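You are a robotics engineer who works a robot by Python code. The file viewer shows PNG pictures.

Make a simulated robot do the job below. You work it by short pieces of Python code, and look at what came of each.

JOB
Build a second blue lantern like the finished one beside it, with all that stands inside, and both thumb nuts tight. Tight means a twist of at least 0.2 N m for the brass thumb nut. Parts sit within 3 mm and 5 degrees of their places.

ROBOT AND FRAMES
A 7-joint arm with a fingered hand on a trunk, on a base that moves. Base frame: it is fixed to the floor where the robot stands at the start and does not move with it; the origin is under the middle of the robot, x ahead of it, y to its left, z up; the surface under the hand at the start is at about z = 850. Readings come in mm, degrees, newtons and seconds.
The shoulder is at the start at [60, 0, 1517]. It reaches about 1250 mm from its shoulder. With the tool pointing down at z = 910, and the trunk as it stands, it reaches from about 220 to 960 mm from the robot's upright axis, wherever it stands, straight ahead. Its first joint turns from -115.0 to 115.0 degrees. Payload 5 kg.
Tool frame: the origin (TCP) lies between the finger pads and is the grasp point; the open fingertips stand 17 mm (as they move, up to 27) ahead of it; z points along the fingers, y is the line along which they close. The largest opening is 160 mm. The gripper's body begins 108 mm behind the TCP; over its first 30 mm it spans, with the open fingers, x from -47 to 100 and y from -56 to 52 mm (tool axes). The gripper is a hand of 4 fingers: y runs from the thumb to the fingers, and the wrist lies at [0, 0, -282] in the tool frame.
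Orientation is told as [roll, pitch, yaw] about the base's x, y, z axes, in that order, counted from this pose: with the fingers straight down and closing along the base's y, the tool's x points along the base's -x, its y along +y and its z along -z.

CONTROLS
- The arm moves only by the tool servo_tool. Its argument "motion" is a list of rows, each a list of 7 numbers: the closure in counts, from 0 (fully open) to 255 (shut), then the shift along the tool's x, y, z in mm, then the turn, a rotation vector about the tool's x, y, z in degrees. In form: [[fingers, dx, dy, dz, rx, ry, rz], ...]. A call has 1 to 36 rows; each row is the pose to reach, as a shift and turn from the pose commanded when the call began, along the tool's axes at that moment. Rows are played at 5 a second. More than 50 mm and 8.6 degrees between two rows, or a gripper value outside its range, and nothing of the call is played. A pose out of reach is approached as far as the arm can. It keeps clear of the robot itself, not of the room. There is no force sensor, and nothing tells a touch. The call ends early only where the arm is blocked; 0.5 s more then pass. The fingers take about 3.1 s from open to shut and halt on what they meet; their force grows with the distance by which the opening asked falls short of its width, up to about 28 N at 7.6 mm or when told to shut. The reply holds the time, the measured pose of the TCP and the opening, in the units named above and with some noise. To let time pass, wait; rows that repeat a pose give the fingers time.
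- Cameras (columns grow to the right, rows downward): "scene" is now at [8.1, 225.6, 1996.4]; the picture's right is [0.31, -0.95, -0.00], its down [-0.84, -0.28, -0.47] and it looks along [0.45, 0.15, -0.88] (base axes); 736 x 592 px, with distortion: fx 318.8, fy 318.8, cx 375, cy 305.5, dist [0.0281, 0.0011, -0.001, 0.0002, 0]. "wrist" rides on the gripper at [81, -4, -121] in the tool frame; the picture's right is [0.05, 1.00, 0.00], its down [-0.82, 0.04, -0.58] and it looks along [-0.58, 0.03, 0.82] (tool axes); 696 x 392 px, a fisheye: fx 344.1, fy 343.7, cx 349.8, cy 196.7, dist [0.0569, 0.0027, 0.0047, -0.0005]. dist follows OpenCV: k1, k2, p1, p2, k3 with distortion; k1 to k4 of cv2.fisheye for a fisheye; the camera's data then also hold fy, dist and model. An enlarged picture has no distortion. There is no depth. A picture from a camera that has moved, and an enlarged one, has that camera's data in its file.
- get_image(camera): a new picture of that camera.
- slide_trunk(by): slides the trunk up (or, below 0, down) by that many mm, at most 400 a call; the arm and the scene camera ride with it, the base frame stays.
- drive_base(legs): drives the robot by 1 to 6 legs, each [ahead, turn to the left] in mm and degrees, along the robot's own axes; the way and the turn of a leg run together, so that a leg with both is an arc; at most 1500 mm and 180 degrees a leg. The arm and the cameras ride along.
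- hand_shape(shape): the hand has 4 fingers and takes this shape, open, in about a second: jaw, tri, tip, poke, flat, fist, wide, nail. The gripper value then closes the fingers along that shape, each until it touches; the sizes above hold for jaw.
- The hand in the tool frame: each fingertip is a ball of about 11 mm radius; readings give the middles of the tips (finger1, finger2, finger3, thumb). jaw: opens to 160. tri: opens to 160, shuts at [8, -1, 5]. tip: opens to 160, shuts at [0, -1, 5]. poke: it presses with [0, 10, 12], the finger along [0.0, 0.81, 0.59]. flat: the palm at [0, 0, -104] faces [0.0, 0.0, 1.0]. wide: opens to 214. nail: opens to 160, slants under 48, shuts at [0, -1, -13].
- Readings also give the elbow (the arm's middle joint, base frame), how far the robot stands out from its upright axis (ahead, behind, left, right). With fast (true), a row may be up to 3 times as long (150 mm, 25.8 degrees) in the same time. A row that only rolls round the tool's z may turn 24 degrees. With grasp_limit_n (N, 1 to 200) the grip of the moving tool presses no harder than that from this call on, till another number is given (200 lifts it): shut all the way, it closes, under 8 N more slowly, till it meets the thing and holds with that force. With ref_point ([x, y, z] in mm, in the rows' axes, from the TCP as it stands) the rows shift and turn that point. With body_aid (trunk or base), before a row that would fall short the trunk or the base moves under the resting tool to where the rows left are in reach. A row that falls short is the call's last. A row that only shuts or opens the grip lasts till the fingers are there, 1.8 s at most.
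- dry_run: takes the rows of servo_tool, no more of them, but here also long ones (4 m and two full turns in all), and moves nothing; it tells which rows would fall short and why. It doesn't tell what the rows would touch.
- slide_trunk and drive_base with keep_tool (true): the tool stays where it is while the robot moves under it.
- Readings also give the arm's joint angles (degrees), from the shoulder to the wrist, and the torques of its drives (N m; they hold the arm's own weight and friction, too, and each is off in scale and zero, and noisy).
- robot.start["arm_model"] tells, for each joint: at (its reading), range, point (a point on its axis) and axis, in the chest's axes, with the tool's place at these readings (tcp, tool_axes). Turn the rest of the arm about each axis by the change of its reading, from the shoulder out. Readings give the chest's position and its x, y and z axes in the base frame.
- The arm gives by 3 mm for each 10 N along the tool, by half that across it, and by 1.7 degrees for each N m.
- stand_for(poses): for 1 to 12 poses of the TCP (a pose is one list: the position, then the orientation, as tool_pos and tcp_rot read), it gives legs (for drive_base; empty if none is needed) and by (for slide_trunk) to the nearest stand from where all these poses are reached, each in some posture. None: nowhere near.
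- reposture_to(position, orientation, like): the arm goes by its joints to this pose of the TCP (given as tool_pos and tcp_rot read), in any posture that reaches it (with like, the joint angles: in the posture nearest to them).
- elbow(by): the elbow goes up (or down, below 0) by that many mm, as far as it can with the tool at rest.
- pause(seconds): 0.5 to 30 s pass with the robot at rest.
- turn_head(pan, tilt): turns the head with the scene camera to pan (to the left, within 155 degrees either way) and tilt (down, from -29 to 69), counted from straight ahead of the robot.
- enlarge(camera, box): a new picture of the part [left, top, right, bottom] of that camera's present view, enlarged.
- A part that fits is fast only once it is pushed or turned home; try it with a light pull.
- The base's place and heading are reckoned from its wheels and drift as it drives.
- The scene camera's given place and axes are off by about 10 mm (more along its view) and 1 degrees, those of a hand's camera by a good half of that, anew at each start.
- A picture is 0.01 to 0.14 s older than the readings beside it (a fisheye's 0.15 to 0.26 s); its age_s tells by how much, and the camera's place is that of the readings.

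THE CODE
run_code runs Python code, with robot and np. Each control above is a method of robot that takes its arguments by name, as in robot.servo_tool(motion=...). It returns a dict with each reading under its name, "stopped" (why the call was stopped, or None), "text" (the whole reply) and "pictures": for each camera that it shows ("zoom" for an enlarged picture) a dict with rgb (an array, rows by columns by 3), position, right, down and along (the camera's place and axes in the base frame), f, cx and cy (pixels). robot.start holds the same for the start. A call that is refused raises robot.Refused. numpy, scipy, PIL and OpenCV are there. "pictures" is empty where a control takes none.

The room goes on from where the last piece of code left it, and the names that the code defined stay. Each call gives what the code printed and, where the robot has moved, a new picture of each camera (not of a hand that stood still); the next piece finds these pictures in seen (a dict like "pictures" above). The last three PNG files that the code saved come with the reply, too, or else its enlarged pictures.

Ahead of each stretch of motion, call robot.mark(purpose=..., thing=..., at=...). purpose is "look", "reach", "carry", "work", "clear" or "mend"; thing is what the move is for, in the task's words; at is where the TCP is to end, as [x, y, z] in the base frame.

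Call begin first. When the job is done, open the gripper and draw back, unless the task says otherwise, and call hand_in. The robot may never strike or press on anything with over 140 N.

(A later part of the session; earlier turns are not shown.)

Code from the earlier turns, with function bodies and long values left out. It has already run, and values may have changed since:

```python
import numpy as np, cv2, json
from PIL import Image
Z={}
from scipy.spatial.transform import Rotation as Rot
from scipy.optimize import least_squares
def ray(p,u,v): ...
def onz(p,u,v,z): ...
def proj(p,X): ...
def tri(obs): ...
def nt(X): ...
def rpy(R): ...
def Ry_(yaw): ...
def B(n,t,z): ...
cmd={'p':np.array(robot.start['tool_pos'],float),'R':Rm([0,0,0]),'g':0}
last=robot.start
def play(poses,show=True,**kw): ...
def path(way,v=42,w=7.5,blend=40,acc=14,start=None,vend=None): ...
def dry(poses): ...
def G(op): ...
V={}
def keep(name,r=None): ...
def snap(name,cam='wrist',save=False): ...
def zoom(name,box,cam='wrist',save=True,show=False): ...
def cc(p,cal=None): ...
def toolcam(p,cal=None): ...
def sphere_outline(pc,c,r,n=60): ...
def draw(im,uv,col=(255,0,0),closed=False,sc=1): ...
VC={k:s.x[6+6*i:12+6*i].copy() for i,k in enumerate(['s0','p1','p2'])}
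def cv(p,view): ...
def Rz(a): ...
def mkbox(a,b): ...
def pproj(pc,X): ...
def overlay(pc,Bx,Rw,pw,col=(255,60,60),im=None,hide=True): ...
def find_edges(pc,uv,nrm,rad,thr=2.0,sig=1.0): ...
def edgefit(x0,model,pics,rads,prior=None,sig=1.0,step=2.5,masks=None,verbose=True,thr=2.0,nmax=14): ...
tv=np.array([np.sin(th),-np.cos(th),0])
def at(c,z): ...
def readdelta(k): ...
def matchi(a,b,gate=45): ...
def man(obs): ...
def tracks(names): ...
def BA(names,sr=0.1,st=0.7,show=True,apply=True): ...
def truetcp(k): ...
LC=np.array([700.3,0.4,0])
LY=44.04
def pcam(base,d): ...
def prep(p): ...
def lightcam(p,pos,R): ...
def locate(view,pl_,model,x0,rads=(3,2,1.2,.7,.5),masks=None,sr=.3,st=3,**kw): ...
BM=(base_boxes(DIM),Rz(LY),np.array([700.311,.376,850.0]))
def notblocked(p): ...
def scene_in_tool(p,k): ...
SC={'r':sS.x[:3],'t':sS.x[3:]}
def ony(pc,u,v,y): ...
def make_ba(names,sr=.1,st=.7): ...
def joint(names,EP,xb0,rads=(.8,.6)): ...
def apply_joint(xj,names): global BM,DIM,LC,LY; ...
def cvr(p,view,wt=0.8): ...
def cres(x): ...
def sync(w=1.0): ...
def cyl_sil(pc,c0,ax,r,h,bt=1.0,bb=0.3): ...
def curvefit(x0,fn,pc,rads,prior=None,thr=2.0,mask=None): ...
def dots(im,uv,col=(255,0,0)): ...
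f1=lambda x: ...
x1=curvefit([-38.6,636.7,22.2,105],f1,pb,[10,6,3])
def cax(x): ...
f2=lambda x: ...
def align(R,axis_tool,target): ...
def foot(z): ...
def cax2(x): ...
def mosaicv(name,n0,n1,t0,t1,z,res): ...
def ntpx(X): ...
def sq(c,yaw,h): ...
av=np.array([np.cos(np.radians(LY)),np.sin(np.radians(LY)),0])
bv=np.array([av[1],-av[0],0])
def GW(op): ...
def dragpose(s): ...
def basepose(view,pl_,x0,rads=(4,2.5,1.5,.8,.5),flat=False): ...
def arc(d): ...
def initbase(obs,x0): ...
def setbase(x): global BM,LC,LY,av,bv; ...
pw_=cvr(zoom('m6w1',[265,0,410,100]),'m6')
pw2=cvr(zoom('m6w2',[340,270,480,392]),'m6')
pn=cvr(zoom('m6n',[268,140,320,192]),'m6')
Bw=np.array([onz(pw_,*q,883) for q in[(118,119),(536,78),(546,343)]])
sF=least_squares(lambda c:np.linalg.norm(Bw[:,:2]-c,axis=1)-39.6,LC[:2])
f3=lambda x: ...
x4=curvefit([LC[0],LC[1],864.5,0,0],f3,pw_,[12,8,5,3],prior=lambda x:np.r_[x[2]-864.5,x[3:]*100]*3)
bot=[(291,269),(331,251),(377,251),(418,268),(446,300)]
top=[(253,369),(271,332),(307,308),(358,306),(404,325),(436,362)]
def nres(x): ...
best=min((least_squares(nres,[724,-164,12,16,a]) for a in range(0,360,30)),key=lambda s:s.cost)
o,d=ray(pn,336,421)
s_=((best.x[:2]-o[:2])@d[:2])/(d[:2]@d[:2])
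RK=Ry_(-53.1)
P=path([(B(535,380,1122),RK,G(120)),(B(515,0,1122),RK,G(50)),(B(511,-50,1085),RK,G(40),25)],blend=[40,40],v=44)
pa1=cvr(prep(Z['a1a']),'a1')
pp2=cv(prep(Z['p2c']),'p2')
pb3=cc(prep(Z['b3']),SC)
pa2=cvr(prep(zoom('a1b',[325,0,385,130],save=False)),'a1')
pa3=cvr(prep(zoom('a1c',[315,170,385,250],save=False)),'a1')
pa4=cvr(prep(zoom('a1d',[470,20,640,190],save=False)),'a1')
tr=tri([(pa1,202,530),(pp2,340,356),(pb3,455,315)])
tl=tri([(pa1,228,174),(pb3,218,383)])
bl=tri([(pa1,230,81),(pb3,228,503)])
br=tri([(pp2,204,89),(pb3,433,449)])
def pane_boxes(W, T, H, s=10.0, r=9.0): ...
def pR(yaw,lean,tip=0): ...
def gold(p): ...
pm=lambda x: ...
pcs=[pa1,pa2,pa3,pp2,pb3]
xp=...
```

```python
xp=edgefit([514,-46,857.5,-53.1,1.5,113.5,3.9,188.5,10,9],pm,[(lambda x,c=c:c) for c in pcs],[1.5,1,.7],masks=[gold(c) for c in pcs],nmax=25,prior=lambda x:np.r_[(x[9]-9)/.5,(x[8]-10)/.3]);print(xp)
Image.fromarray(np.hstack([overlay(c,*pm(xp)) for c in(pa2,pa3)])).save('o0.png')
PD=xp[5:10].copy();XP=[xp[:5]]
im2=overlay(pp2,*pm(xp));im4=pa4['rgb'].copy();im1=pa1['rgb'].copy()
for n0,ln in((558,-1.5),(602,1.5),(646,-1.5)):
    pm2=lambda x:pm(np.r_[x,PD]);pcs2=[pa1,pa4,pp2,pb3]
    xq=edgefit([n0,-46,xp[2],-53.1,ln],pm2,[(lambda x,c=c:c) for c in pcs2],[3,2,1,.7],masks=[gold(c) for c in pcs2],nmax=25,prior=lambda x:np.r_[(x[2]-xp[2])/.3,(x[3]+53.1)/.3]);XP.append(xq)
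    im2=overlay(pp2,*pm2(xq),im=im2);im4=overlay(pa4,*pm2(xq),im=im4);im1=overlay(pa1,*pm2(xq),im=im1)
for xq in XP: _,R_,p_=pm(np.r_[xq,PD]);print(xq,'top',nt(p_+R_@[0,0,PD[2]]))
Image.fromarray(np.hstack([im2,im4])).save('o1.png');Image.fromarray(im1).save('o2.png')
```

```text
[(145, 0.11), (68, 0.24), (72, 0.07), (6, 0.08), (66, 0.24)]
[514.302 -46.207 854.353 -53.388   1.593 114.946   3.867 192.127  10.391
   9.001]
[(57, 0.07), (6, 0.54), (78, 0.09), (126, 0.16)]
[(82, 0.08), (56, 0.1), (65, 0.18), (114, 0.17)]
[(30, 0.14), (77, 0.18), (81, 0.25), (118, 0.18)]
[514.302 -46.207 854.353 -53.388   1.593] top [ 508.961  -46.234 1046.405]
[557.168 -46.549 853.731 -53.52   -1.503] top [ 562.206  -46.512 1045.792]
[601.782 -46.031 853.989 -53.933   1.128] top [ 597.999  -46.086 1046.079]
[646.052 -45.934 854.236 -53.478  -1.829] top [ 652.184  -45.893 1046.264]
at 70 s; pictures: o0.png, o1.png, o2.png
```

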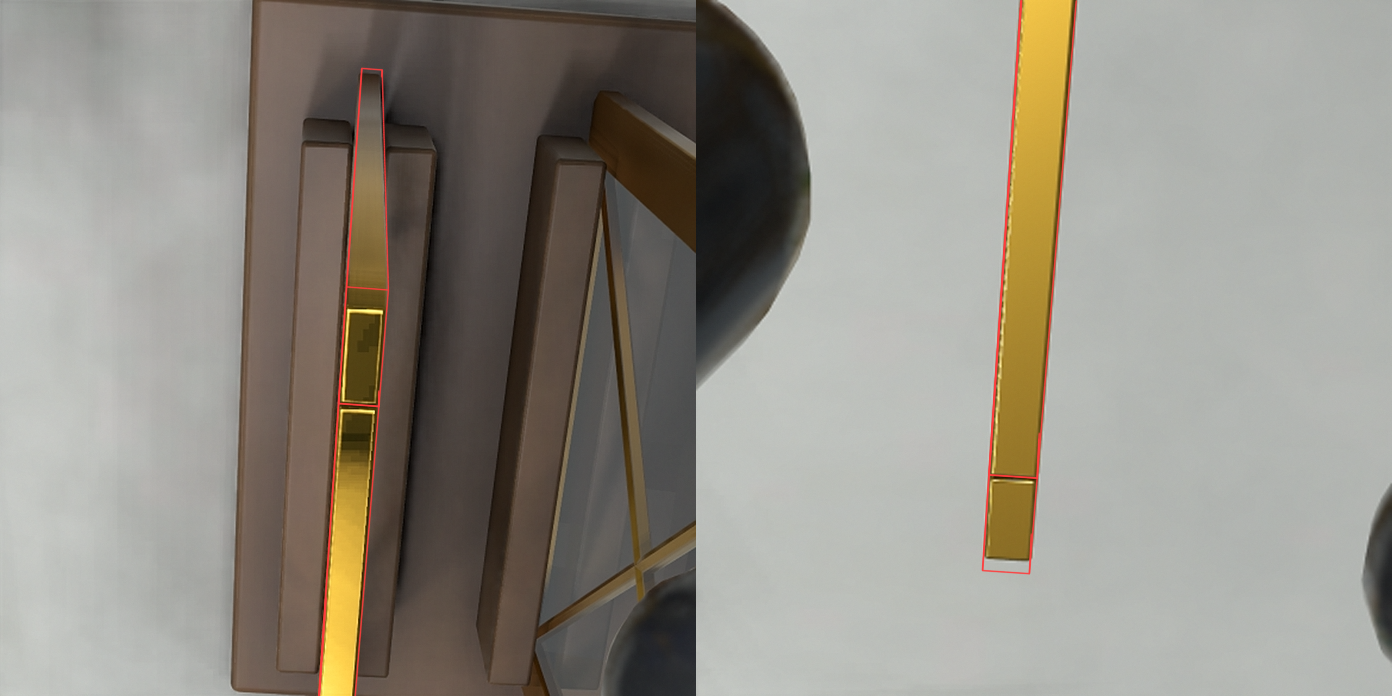

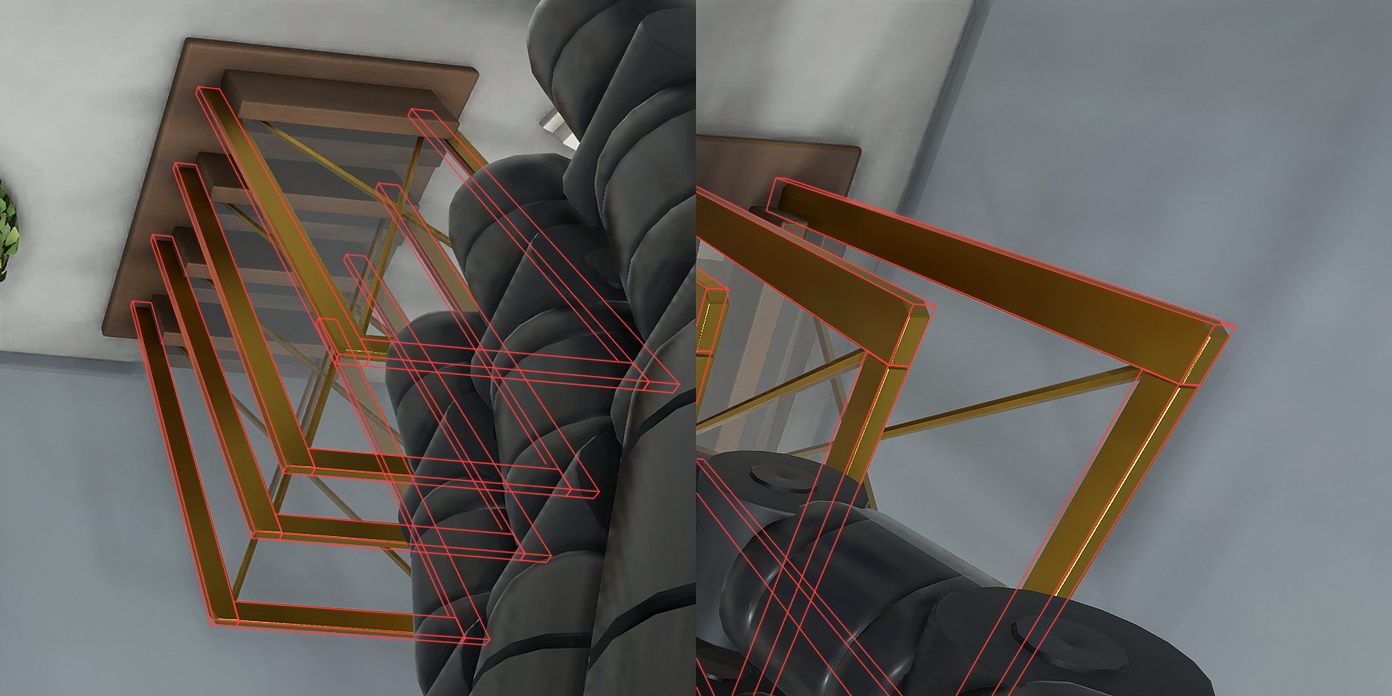

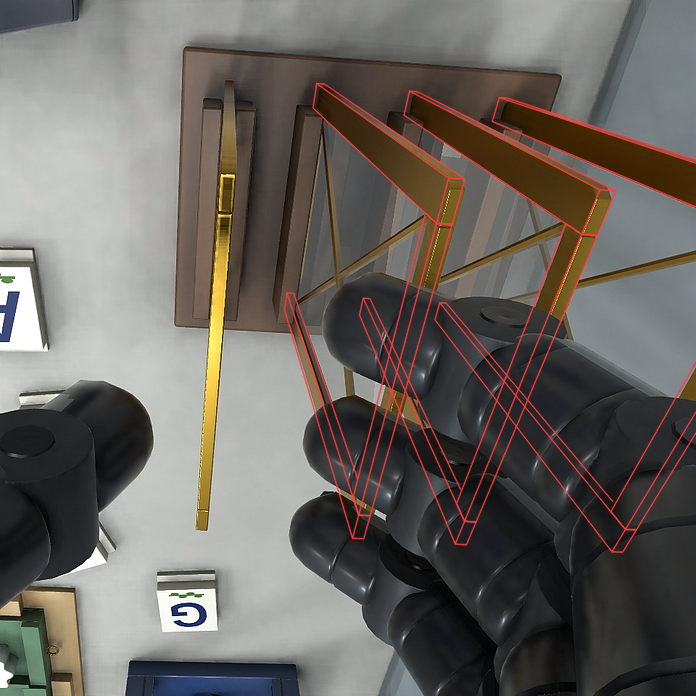

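```python
sync(.7)
T=B(510.8,-46.2,1038);RK=Ry_(-53.3)
P=path([(T+[0,0,22],RK,G(21),16),(T,RK,G(20),12)],blend=5,acc=8)+[(T,RK,255)]*2
robot.mark(purpose='reach',thing='first pane',at=T.tolist())
r=play(P,grasp_limit_n=14);keep('a2');V['a2']['w']=snap('a2w');zoom('a2a',[270,10,450,330]);
```

```text
t 73.1 stopped None pos [380.2, 343.5, 1039.2] nt [ 510.284  -46.412 1039.2  ] rot [0.1, 0.1, -53.5] open 0.0
  cmd [ 380.74  343.64 1038.  ] [  0.    0.  -53.3] q [-47.2, 53.2, -0.2, 126.8, 31.5, 0.0, -21.0] 
  tau [0.02, -31.8, -0.33, -1.53, 0.3, 0.02, 0.04] tips [[30.7, 10.1, 7.0], [-0.3, 9.4, 5.5], [-30.4, 10.3, 7.8], [-0.5, -12.3, 3.9]] elbow [346.7, 311.4, 1783.8] 464.0 chest 1518.1
at 73 s; pictures: scene, wrist, a2a.png
```

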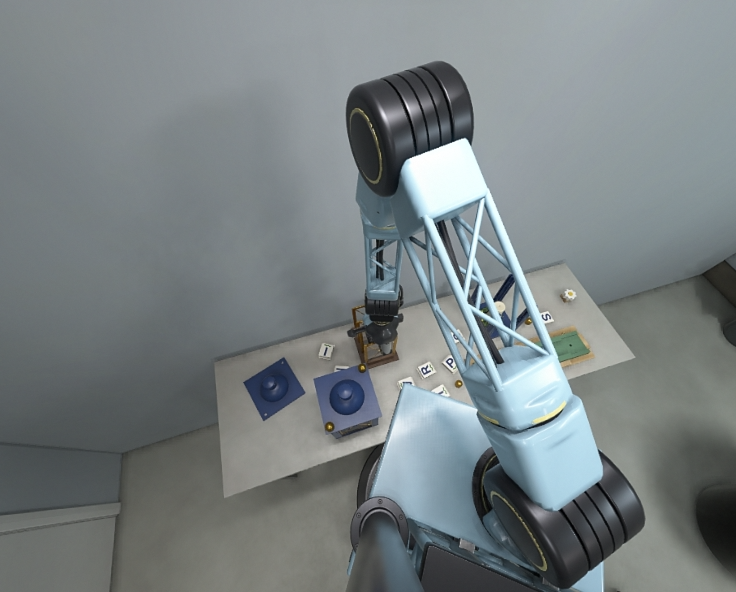

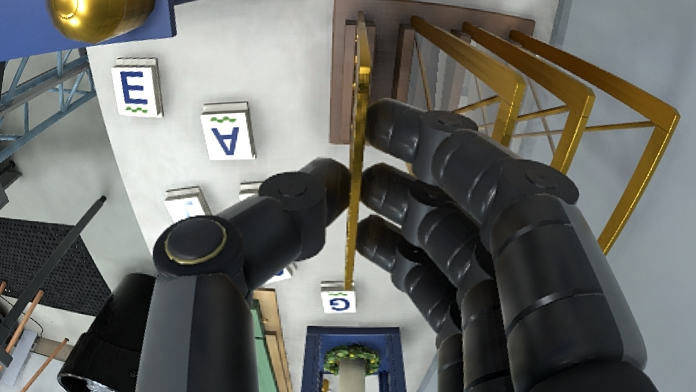

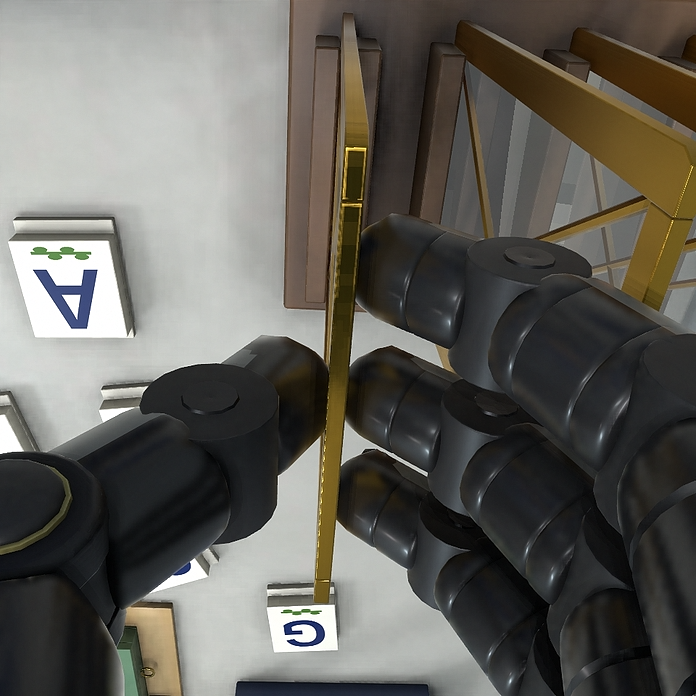

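```python
def pane_pts(x,part=None):
    """pane in tool frame; x = top-centre (3), rotvec (3, deg). pane axes: x width, y thickness, z down"""
    W,T,H=PW_,PT_,PH_;R=Rot.from_rotvec(x[3:6],degrees=True).as_matrix()
    return lambda q:x[:3]+np.atleast_2d(q)@R.T
PW_,PT_,PH_=114.6,3.9,189.
def tool_pane(x):
    R=Rot.from_rotvec(x[3:6],degrees=True).as_matrix();W,T,H=PW_,PT_,PH_;s=10.3
    return [mkbox([-W/2,-T/2,0],[-W/2+s,T/2,H]),mkbox([W/2-s,-T/2,0],[W/2,T/2,H]),mkbox([-W/2+s,-T/2,0],[W/2-s,T/2,9])],R,x[:3]
tc=toolcam(prep(Z['a2a']));im=tc['rgb'].copy()
for c_,r_ in zip(last['fingertips'],(11,11,11,13)): draw(im,sphere_outline(tc,c_,r_),(0,255,0))
z1=toolcam(prep(zoom('a2b',[335,5,395,105],save=False)));z2=toolcam(prep(zoom('a2c',[320,230,380,300],save=False)))
xt=edgefit([0,0,-7,-1,0,0],tool_pane,[(lambda x,c=c:c) for c in(tc,z1,z2)],[2,1.2,.8,.5],masks=[gold(c) for c in(tc,z1,z2)],nmax=25);print(xt)
Image.fromarray(overlay(tc,*tool_pane(xt),im=im)).save('o0.png');Image.fromarray(np.hstack([overlay(c,*tool_pane(xt)) for c in(z1,z2)])).save('o1.png')
```

```text
[(95, 0.09), (32, 0.14), (48, 0.1)]
[-5.073 -0.017  4.264 -1.139 -8.226  0.304]
at 73 s; pictures: o0.png, o1.png
```

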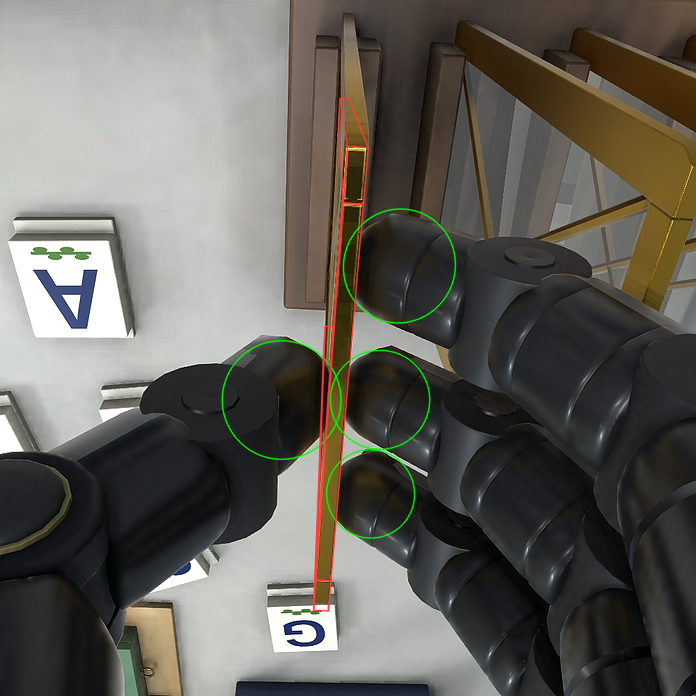

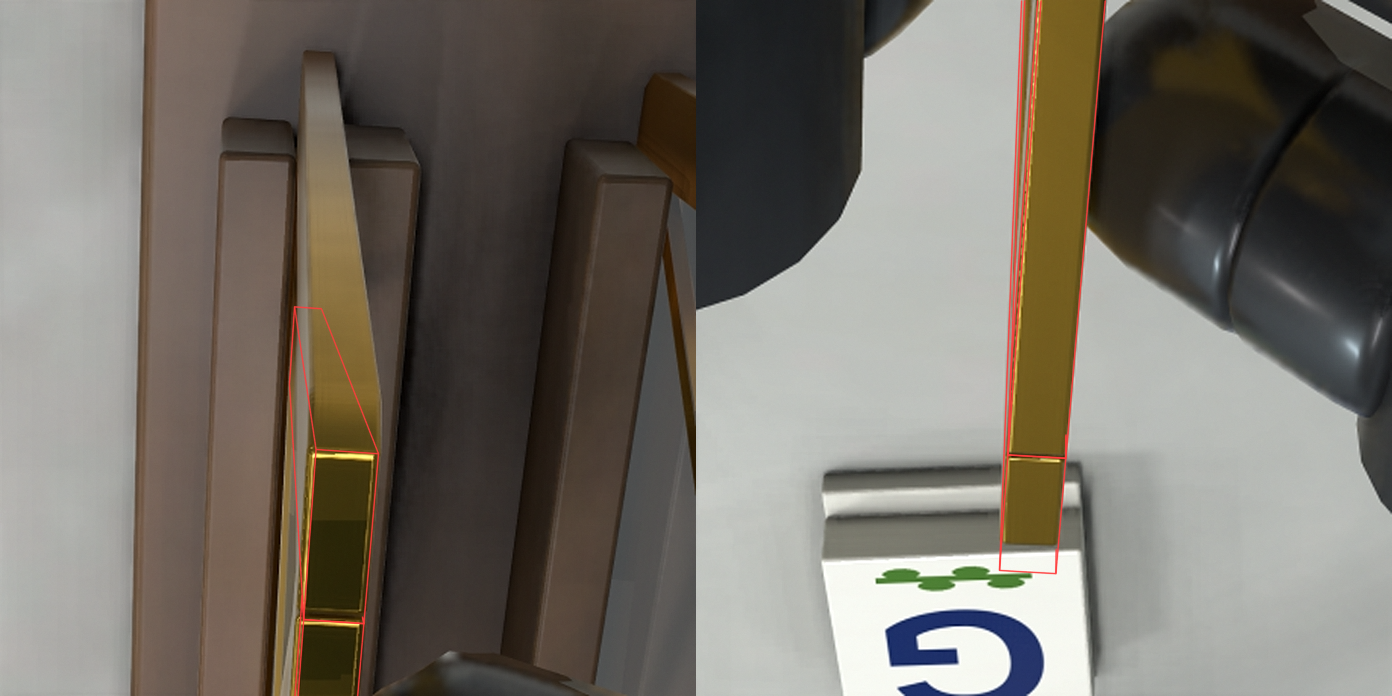

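```python
for c_,q in((pa2,(365,310)),(pa2,(358,405)),(pa3,(317,479)),(pa3,(312,559))): print(nt(onz(c_,*q,1046.3)))
o,d=ray(pa2,371,73)
for z_ in(854,857,860): print(nt(onz(pa2,371,73,z_)))
w2=[cvr(Z[k],'a2') for k in('a2b','a2c')]
for qa,qb,ca,cb in(((365,310),(345,453),pa2,w2[0]),((358,405),(339,621),pa2,w2[0]),((317,479),(340,458),pa3,w2[1]),((312,559),(333,545),pa3,w2[1])):
    print('a2 view',nt(onz(cb,*qb,1046.3)))
print([nt(onz(w2[0],319,52,z_)) for z_ in(857,860)])
print('p2 view',[nt(onz(pp2,*q,z_)) for q,z_ in(((344,357),1046.3),((372,358),1046.3),((204,89),857))])
zz=cv(Z['p2_486_196'],'p2');Image.fromarray(Z['p2_486_196']['rgb'][:400,100:500].repeat(2,0).repeat(2,1)).save('o0.png')
```

```text
[ 509.219 -101.779 1046.3  ]
[ 509.184  -93.236 1046.3  ]
[ 508.777    1.253 1046.3  ]
[ 508.814    9.921 1046.3  ]
[ 514.567 -102.932  854.   ]
[ 514.469 -103.211  857.   ]
[ 514.372 -103.489  860.   ]
a2 view [ 509.533 -102.833 1046.3  ]
a2 view [ 509.893  -93.862 1046.3  ]
a2 view [ 509.087   -0.162 1046.3  ]
a2 view [ 509.037    8.473 1046.3  ]
[array([ 513.448, -104.641,  857.   ]), array([ 513.344, -104.903,  860.   ])]
p2 view [array([ 507.943,    8.903, 1046.3  ]), array([ 507.38 ,   -0.164, 1046.3  ]), array([511.85 ,   8.896, 857.   ])]
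at 73 s; pictures: o0.png
```

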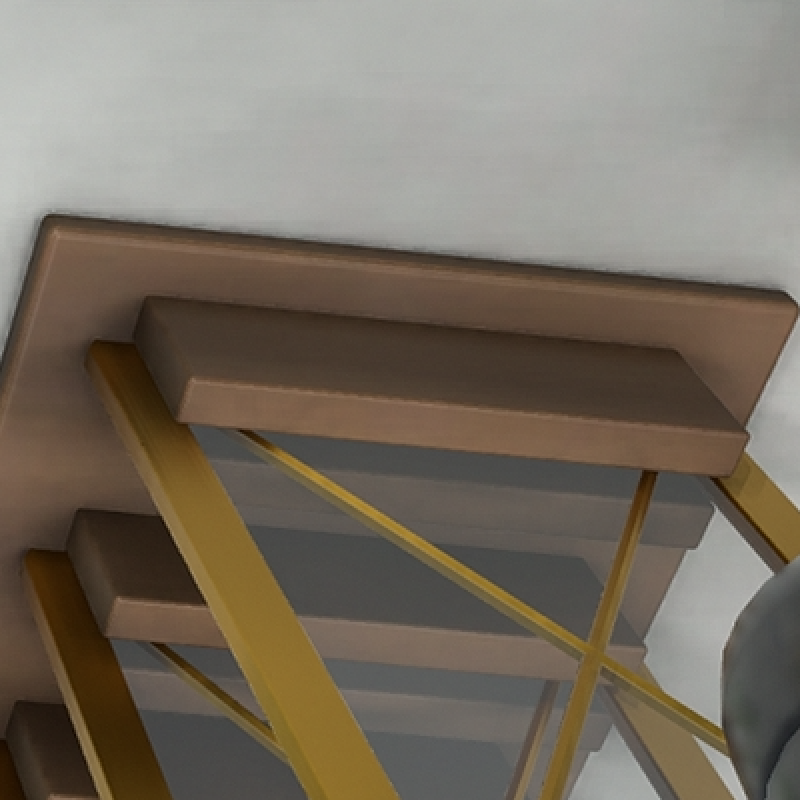

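```python
PH_=189.
def inhand_pts(x):
    R=Rot.from_rotvec(x[3:6],degrees=True).as_matrix();X=[];D=[];h=PT_/2
    for xx in np.linspace(-54,54,19):
        for s_ in(-1,1): X.append([xx,s_*h,0.2]);D.append([1,0,0])
    for zz in np.r_[np.linspace(8,60,7),np.linspace(75,183,12)]:
        for s_ in(-1,1): X.append([57.2,s_*h,zz]);D.append([0,0,1])
    for yy in(-.8,-.3,.3,.8):
        for q in([57.0,yy,PH_-2],[47.25,yy,0],[-47.25,yy,0],[-55.85,yy,0]): X.append(q);D.append([0,1,0])
    return np.array(X)@R.T+x[:3],np.array(D,float)@R.T
def multifit(x0,fn,pcs,rads,prior=None,thr=2.0,verbose=True):
    x=np.array(x0,float)
    for rad in rads:
        X,D=fn(x);obs=[]
        for pc in pcs:
            prep(pc);uv=pproj(pc,X);t2=pproj(pc,X+D*.5)-uv;t2/=np.linalg.norm(t2,axis=1)[:,None]+1e-9;nr=np.c_[-t2[:,1],t2[:,0]]
            H_,W_=pc['rgb'].shape[:2];ins=(uv>4).all(1)&(uv[:,0]<W_-5)&(uv[:,1]<H_-5)
            ppm=pc['f']/((X-pc['position'])@pc['along']);i=np.where(ins)[0]
            if not len(i): continue
            off,ok=find_edges(pc,uv[i],nr[i],max(2,rad*np.median(ppm[i])),thr);obs.append((pc,i[ok],(uv[i]+nr[i]*off[:,None])[ok],nr[i][ok],ppm[i][ok]))
        def rs(x,raw=False):
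            X,_=fn(x);e=np.concatenate([((pproj(pc,X[i])-q)*nr).sum(1)/ppm for pc,i,q,nr,ppm in obs])
            if raw: return e
            e=e/(rad*.35);e=e/(1+e*e)**.38
            return np.r_[e,prior(x)] if prior else e
        x=least_squares(rs,x).x
    if verbose: print('n',len(rs(x,True)),'med mm',np.median(abs(rs(x,True))).round(2))
    return x
def show_pts(pc,X,col=(255,0,0),im=None): return dots(pc['rgb'].copy() if im is None else im,[q for q in pproj(pc,X) if abs(q).max()<2000],col)
x0=np.array([0.5,0,-7,-1.1,0,.3]);xt=multifit(x0,inhand_pts,[tc,z1,z2],[1.2,.8,.5],prior=lambda x:np.r_[(x[2]-x0[2])/.5,(x[4]-x0[4])/.3]);print(xt)
Image.fromarray(np.hstack([show_pts(c,inhand_pts(xt)[0]) for c in(z1,z2)])).save('o0.png')
g=255;p0=cmd['p'].copy();SA=67.0
RF=Ry_(LY-90);slot=LC+SA*av
P=path([(p0+[0,0,42],RK,g,14),(p0+[0,0,100]+20*tv,RK,g),(B(520,130,1235),RK,g),(at(slot-100*bv,1268),RF,g),(at(slot,1268),RF,g),(at(slot,1248),RF,g,15)],blend=[0,35,60,40,12],v=36,acc=9)
print(len(P));dry(P)
robot.mark(purpose='carry',thing='first pane',at=at(slot,1046).tolist())
r=play(P+[P[-1]]);keep('a3');V['a3']['w']=snap('a3w');zoom('a3s',[440,190,600,345],'scene');
```

```text
n 130 med mm 0.06
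[ 0.43  -0.754 -7.435 -0.987  0.34  -0.064]
22
every row is in reach
fingertips at the last pose, as now bent (base frame): [[722.0, 53.0, 1242.0], [740.0, 29.0, 1243.0], [759.0, 5.0, 1242.0], [723.0, 15.0, 1245.0]]
t 78.2 stopped None pos [733.2, 24.1, 1249.4] nt [ 600.799  420.956 1249.4  ] rot [-0.2, -0.1, -51.8] open 0.0
  cmd [ 732.581   23.646 1248.   ] [  0.      0.    -51.649] q [-15.6, 42.0, -18.3, 101.7, 19.0, 39.4, -51.3] 
  tau [0.11, -36.46, -4.81, -10.77, 0.35, -0.13, 0.01] tips [[30.7, 10.1, 7.0], [-0.3, 9.4, 5.5], [-30.4, 10.3, 7.8], [-0.5, -12.3, 3.9]] elbow [415.7, 84.1, 1862.9] 383.0 chest 1516.5
at 78 s; pictures: scene, wrist, o0.png, a3s.png
```

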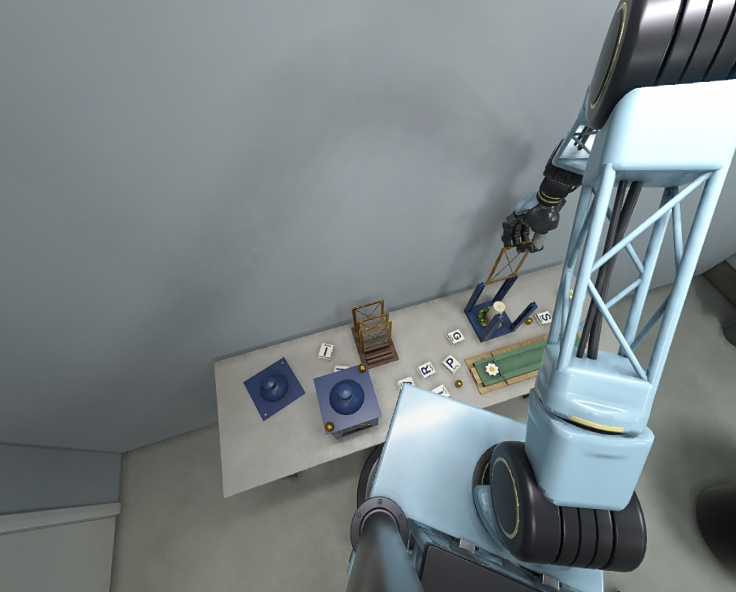

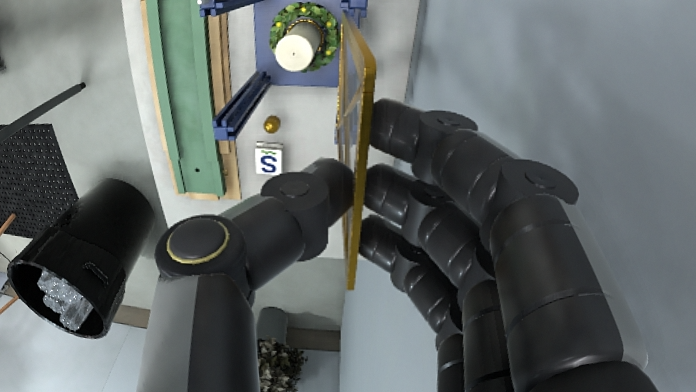

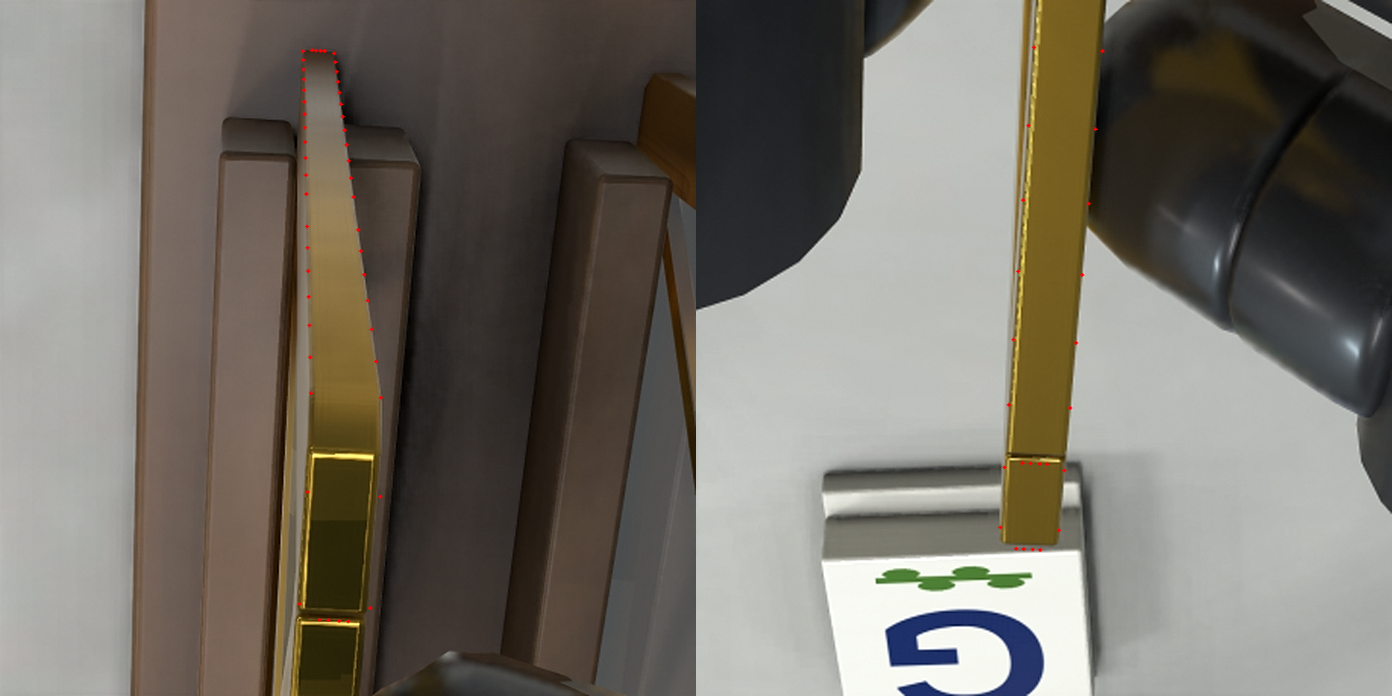

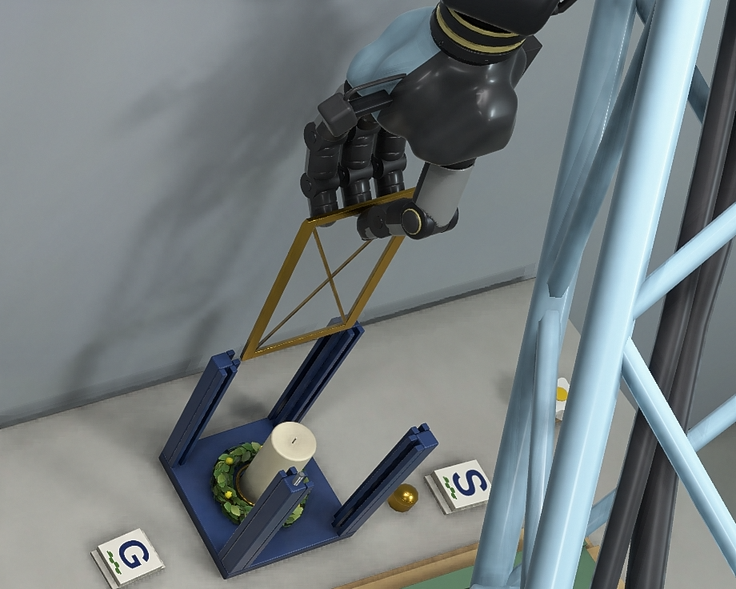

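```python
zoom('a3a',[325,0,395,110]);zoom('a3c',[320,230,380,300]);zoom('a3b',[195,0,395,150]);zoom('a3d',[270,10,450,330],save=False);
```

```text
at 78 s; pictures: a3a.png, a3c.png, a3b.png
```

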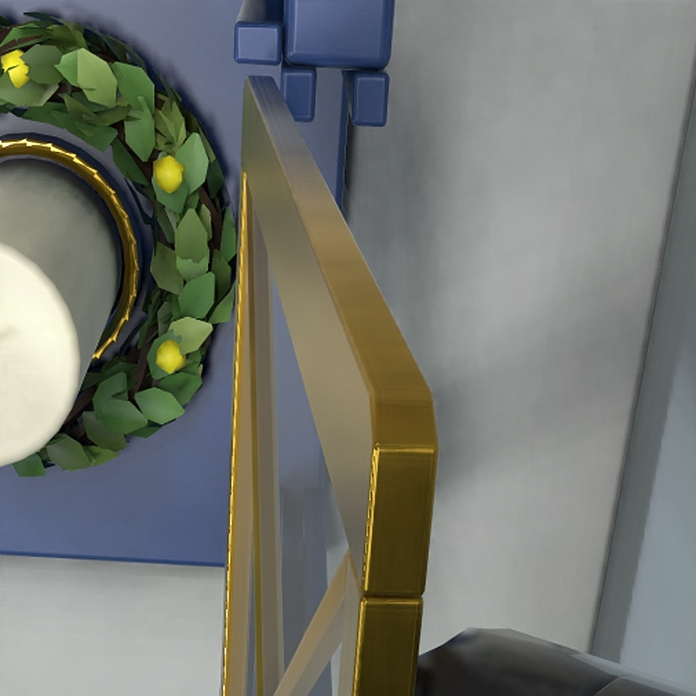

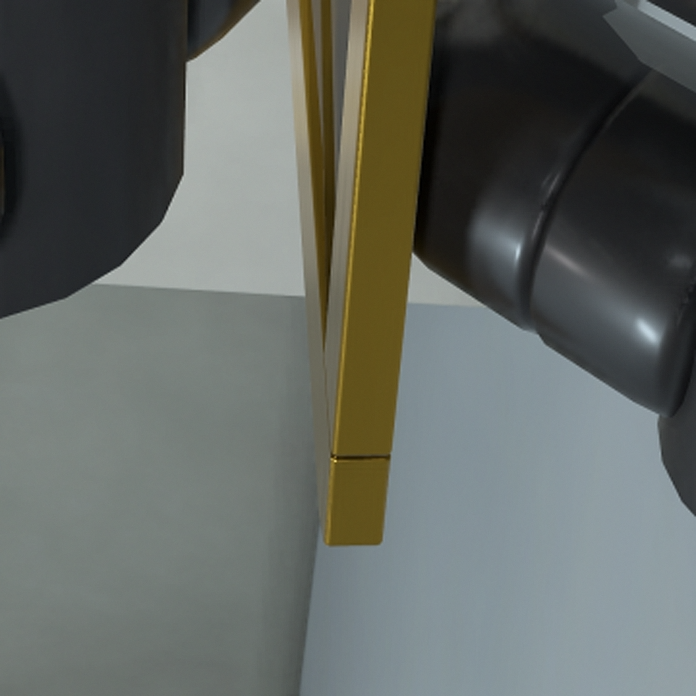

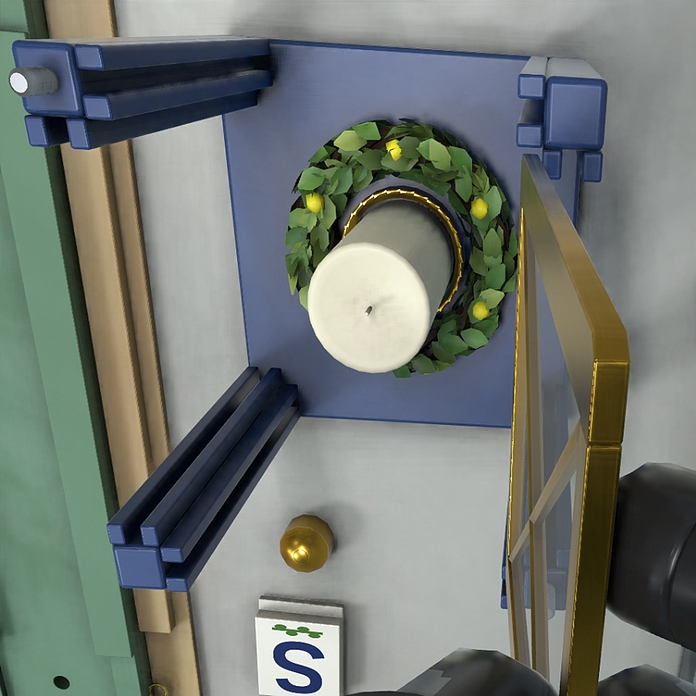

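```python
def inhand_init(obs,x0):
    f=lambda x:np.r_[np.concatenate([proj(c,Rot.from_rotvec(x[3:],degrees=True).as_matrix()@np.array(q)+x[:3])[0]-uv for c,uv,q in obs])/2,(x[2]-x0[2])/.7,(x[4]-x0[4])/.5]
    s=least_squares(f,x0);print(s.x,s.fun.round(1));return s.x
za,zc,zd=[toolcam(prep(Z[k])) for k in('a3a','a3c','a3d')]
xi=inhand_init([(za,(260,77),[57.0,0,PH_-2]),(za,(391,595),[47.25,0,0]),(zc,(362,458),[-47.25,0,0]),(zc,(353,545),[-55.85,0,0])],xt)
xh=multifit(xi,inhand_pts,[za,zc,zd],[.8,.5],prior=lambda x:np.r_[(x[2]-xt[2])/.5,(x[4]-xt[4])/.3]);print(xh)
plc=[Z['a3a'],Z['a3b']]
def cagemask(p):
    f=notblocked(p);gm=gold(p)
    return lambda uv,X:f(uv,X)&~gm(uv,X)
xx,cs=locate('a3',plc,BM,readdelta('a3'),masks=[cagemask(p) for p in plc]);VC['a3']=xx
a,R_=truetcp('a3');print('true',a,rpy(R_),'read',last['tool_pos'],last['tcp_rot'],'cmd',cmd['p'])
def lant(X): return (np.atleast_2d(X)-BM[2])@BM[1]*[1,-1,1]
def pane_corners(a,R_,xh):
    Rp=Rot.from_rotvec(xh[3:],degrees=True).as_matrix()
    return (np.array([[57.3,0,PH_],[-57.3,0,PH_],[57.3,0,0],[-57.3,0,0]])@Rp.T+xh[:3])@R_.T+a
print('corners a,b,z',lant(pane_corners(a,R_,xh)))
Image.fromarray(np.hstack([show_pts(za,inhand_pts(xh)[0],(0,255,0),overlay(cs[0],*BM)),overlay(cs[1],*BM)])).save('o0.png')
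sc=cc(Z['a3s'],SC);Rp=Rot.from_rotvec(xh[3:],degrees=True).as_matrix()
im=overlay(sc,*BM);im=overlay(sc,tool_pane(xh)[0],R_@Rp,a+R_@xh[:3],(0,255,0),im);Image.fromarray(im).save('o1.png')
```

```text
[ 0.613  0.795 -7.053  3.386  0.223  0.024] [ 0.  -0.1  0.  -0.1 -0.3  0.4  0.3 -0.2  0.5 -0.2]
n 123 med mm 0.05
[ 0.512  0.925 -7.037  3.564  0.312  0.277]
[(30, 0.13), (300, 0.15)]
true [ 732.195   24.18  1247.867] [ -0.143  -0.051 -51.705] read [733.2, 24.1, 1249.4] [-0.2, -0.1, -51.8] cmd [ 732.581   23.646 1248.   ]
corners a,b,z [[ 56.101 -59.374 217.55 ]
 [ 55.415  55.223 217.047]
 [ 68.314 -58.474 406.153]
 [ 67.629  56.123 405.65 ]]
at 78 s; pictures: o0.png, o1.png
```

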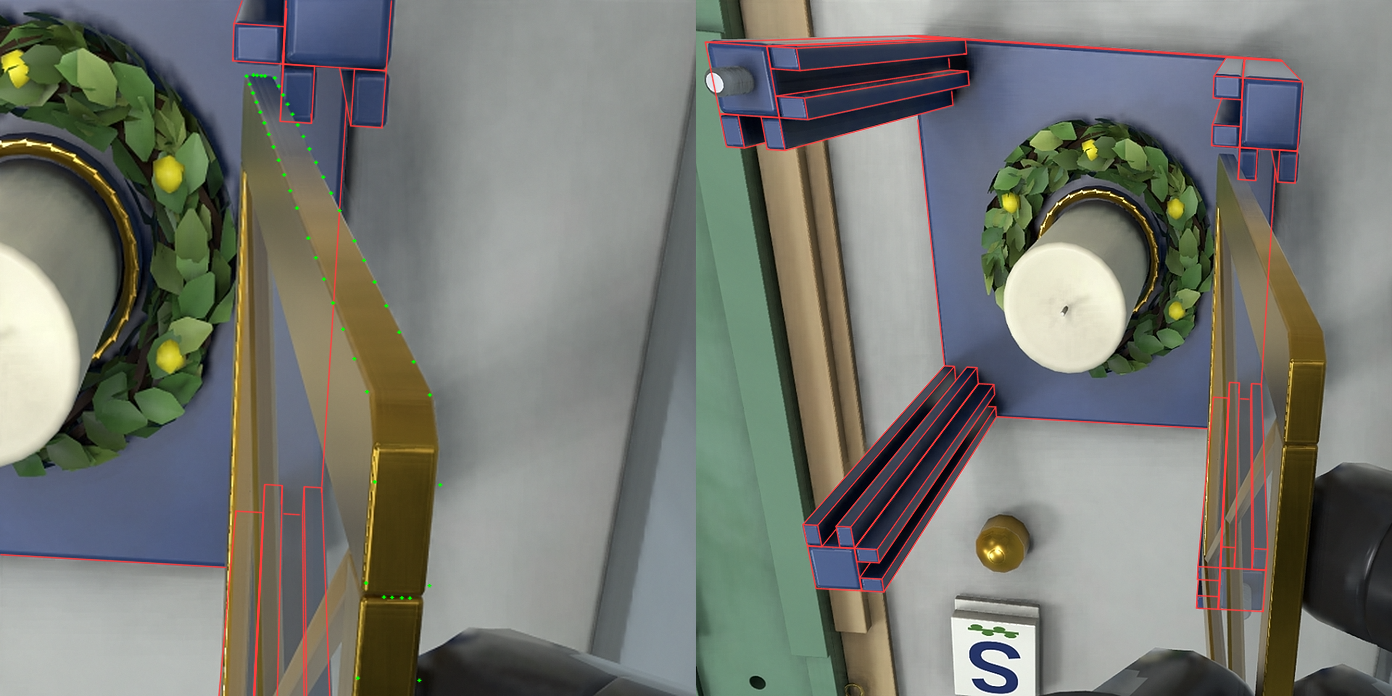

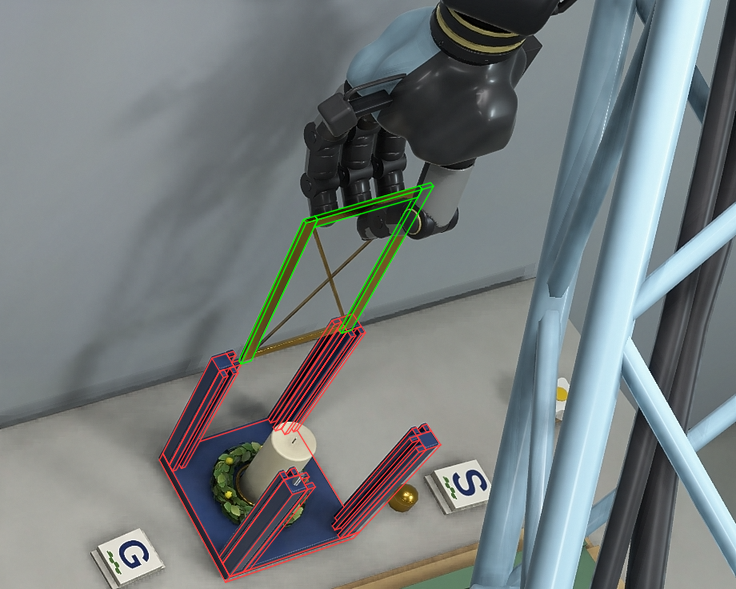

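```python
def slot_pose(side,zfoot):
    """pane frame (x width, y thickness, z down; origin top centre) for a slot; zfoot over the base's underside"""
    c={'far':SA*av,'near':-SA*av,'left':-SA*bv,'right':SA*bv}[side]
    return at(LC+c,849+zfoot+PH_),Ry_(LY-90 if side in('far','near') else LY)
def hand_for(side,zfoot,xh):
    p,R=slot_pose(side,zfoot);Rh=R@Rot.from_rotvec(xh[3:],degrees=True).as_matrix().T
    return p-Rh@xh[:3],Rh
def corrected(p,R,a,R_,wr=1.0):
    dR=Rot.from_matrix(cmd['R']@R_.T).as_rotvec()*wr
    return p+(cmd['p']-a),Rot.from_rotvec(dR).as_matrix()@R
def measure(name,xprev,side,free=1.0,show=True,init=None):
    keep(name);V[name]['w']=snap(name+'w')
    for k,b in dict(a=[325,0,395,110],c=[320,230,380,300],d=[270,10,450,330],b={'far':[195,0,395,150],'near':[320,0,520,150],'left':[195,0,395,150],'right':[320,0,520,150]}[side]).items(): zoom(name+k,b,save=False)
    za,zc,zd=[toolcam(prep(Z[name+k])) for k in'acd']
    xh=multifit(xprev if init is None else init,inhand_pts,[za,zc,zd],[2.0,1.3,.8,.5],prior=lambda x:np.r_[(x[2]-xprev[2])/.5/free,(x[4]-xprev[4])/.3/free,(x[0]-xprev[0])/.5/free])
    plc=[Z[name+'a'],Z[name+'b']]
    xx,cs=locate(name,plc,BM,readdelta(name),masks=[cagemask(p) for p in plc]);VC[name]=xx
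    a,R_=truetcp(name);print('in hand',xh,'\ntrue',a,rpy(R_),'read',last['tool_pos'],last['tcp_rot'],'cmd',cmd['p'],rpy(cmd['R']))
    print('corners a,b,z',lant(pane_corners(a,R_,xh)).round(1).tolist())
    if show: Image.fromarray(np.hstack([show_pts(za,inhand_pts(xh)[0],(0,255,0),overlay(cs[0],*BM)),overlay(cs[1],*BM)])).save('o0.png')
    return xh,a,R_
ph,Rh=corrected(*hand_for('far',209,xh),a,R_)
robot.mark(purpose='carry',thing='first pane',at=hand_for('far',15,xh)[0].tolist())
P=path([(ph,Rh,g)],v=10,w=2,acc=5)
r=play(P+[P[-1]]*2)
xh,a,R_=measure('a4',xh,'far')
```

```text
t 79.6 stopped None pos [732.2, 21.9, 1239.8] nt [ 598.678  422.115 1239.8  ] rot [3.6, -0.4, -51.5] open 0.0
  cmd [ 732.932   22.378 1240.055] [  3.706  -0.27  -51.327] q [-13.1, 41.2, -16.0, 104.3, 22.3, 34.6, -55.6] 
  tau [-0.33, -35.94, -4.17, -11.2, 0.14, -0.01, 0.14] tips [[30.7, 10.1, 7.0], [-0.3, 9.4, 5.5], [-30.4, 10.3, 7.8], [-0.5, -12.3, 3.9]] elbow [414.4, 69.1, 1864.9] 373.0 chest 1516.8
n 129 med mm 0.06
[(70, 0.09), (402, 0.16)]
in hand [ 0.498  1.014 -7.002  3.95   0.341  0.329] 
true [ 731.167   21.102 1240.535] [  3.649  -0.278 -51.32 ] read [732.2, 21.9, 1239.8] [3.6, -0.4, -51.5] cmd [ 732.932   22.378 1240.055] [  3.706  -0.27  -51.327]
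corners a,b,z [[63.9, -57.0, 209.7], [63.9, 57.6, 209.5], [64.9, -56.7, 398.7], [64.9, 57.9, 398.5]]
at 80 s; pictures: scene, wrist, o0.png
```

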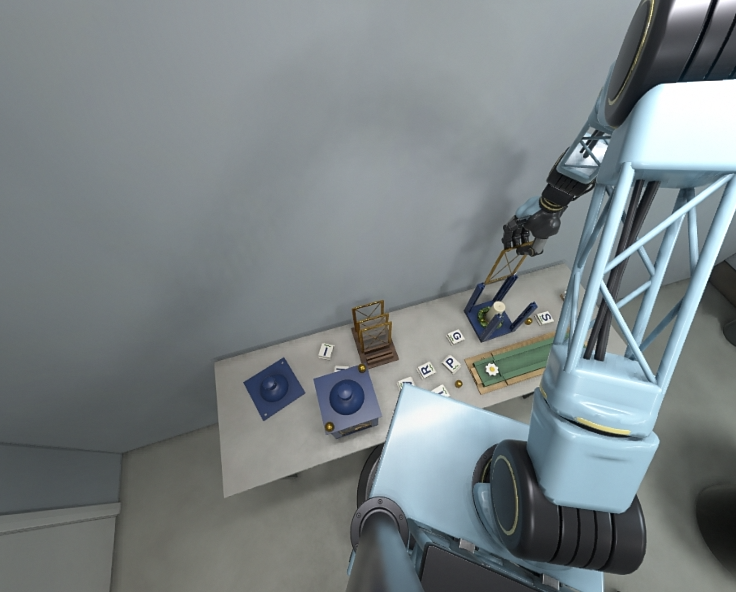

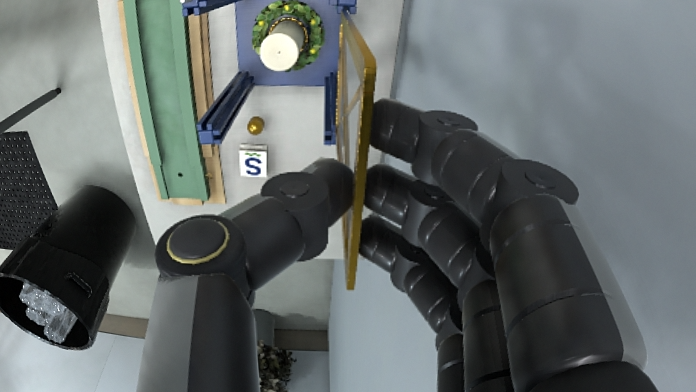

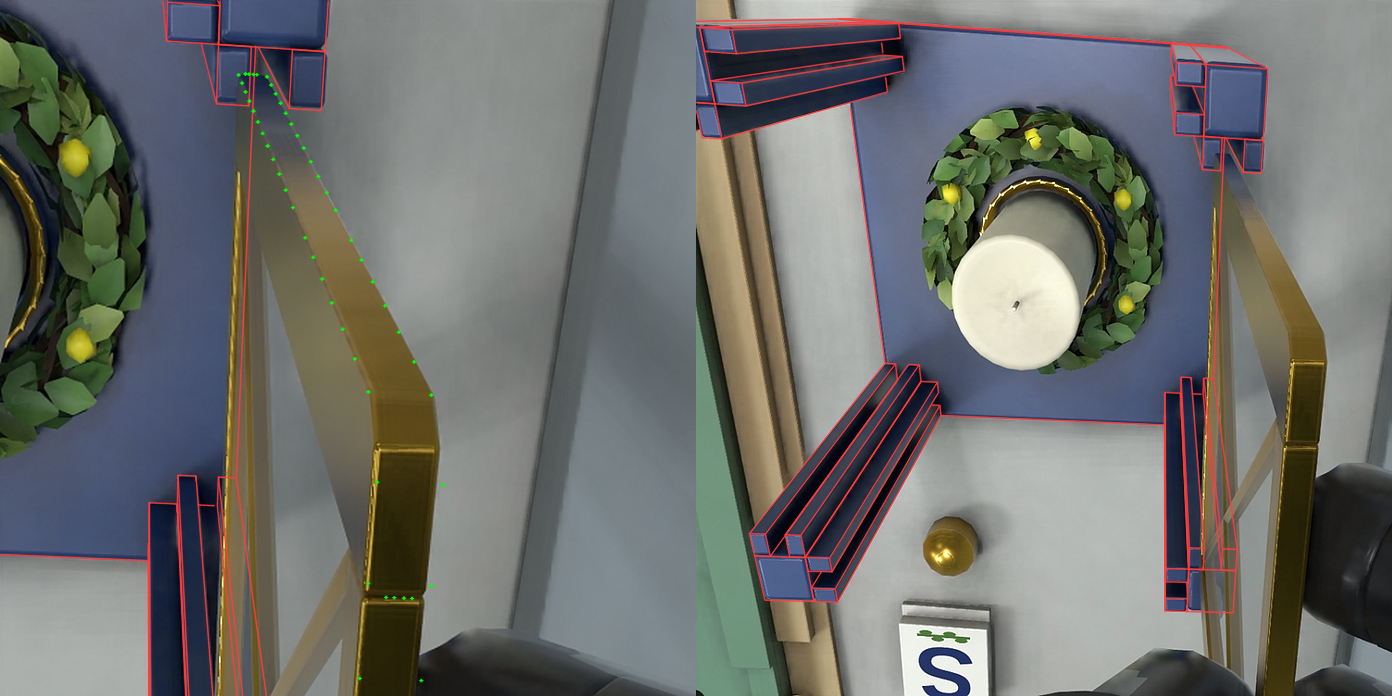

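```python
ph,Rh=corrected(*hand_for('far',207.5,xh),a,R_)
r=play([(ph,Rh,g)]*3)
xh,a,R_=measure('a5',xh,'far')
```

```text
t 80.2 stopped None pos [734.5, 22.5, 1238.7] nt [ 600.878  423.016 1238.7  ] rot [4.1, -0.5, -51.5] open 0.0
  cmd [ 734.271   24.169 1237.968] [  4.006  -0.343 -51.339] q [-12.9, 41.2, -15.7, 104.5, 22.6, 33.8, -55.9] 
  tau [0.24, -36.19, -3.65, -10.57, 0.49, -0.08, 0.11] tips [[30.7, 10.1, 7.0], [-0.3, 9.4, 5.5], [-30.4, 10.3, 7.8], [-0.5, -12.3, 3.9]] elbow [417.6, 69.1, 1865.5] 375.0 chest 1516.8
n 124 med mm 0.06
[(75, 0.07), (366, 0.14)]
in hand [ 0.493  0.91  -7.103  3.567  0.32   0.369] 
true [ 732.867   22.264 1238.763] [  4.093  -0.379 -51.375] read [734.5, 22.5, 1238.7] [4.1, -0.5, -51.5] cmd [ 734.271   24.169 1237.968] [  4.006  -0.343 -51.339]
corners a,b,z [[68.6, -56.4, 207.9], [68.4, 58.2, 208.0], [66.8, -56.6, 396.9], [66.7, 58.0, 397.0]]
at 80 s; pictures: scene, wrist, o0.png
```

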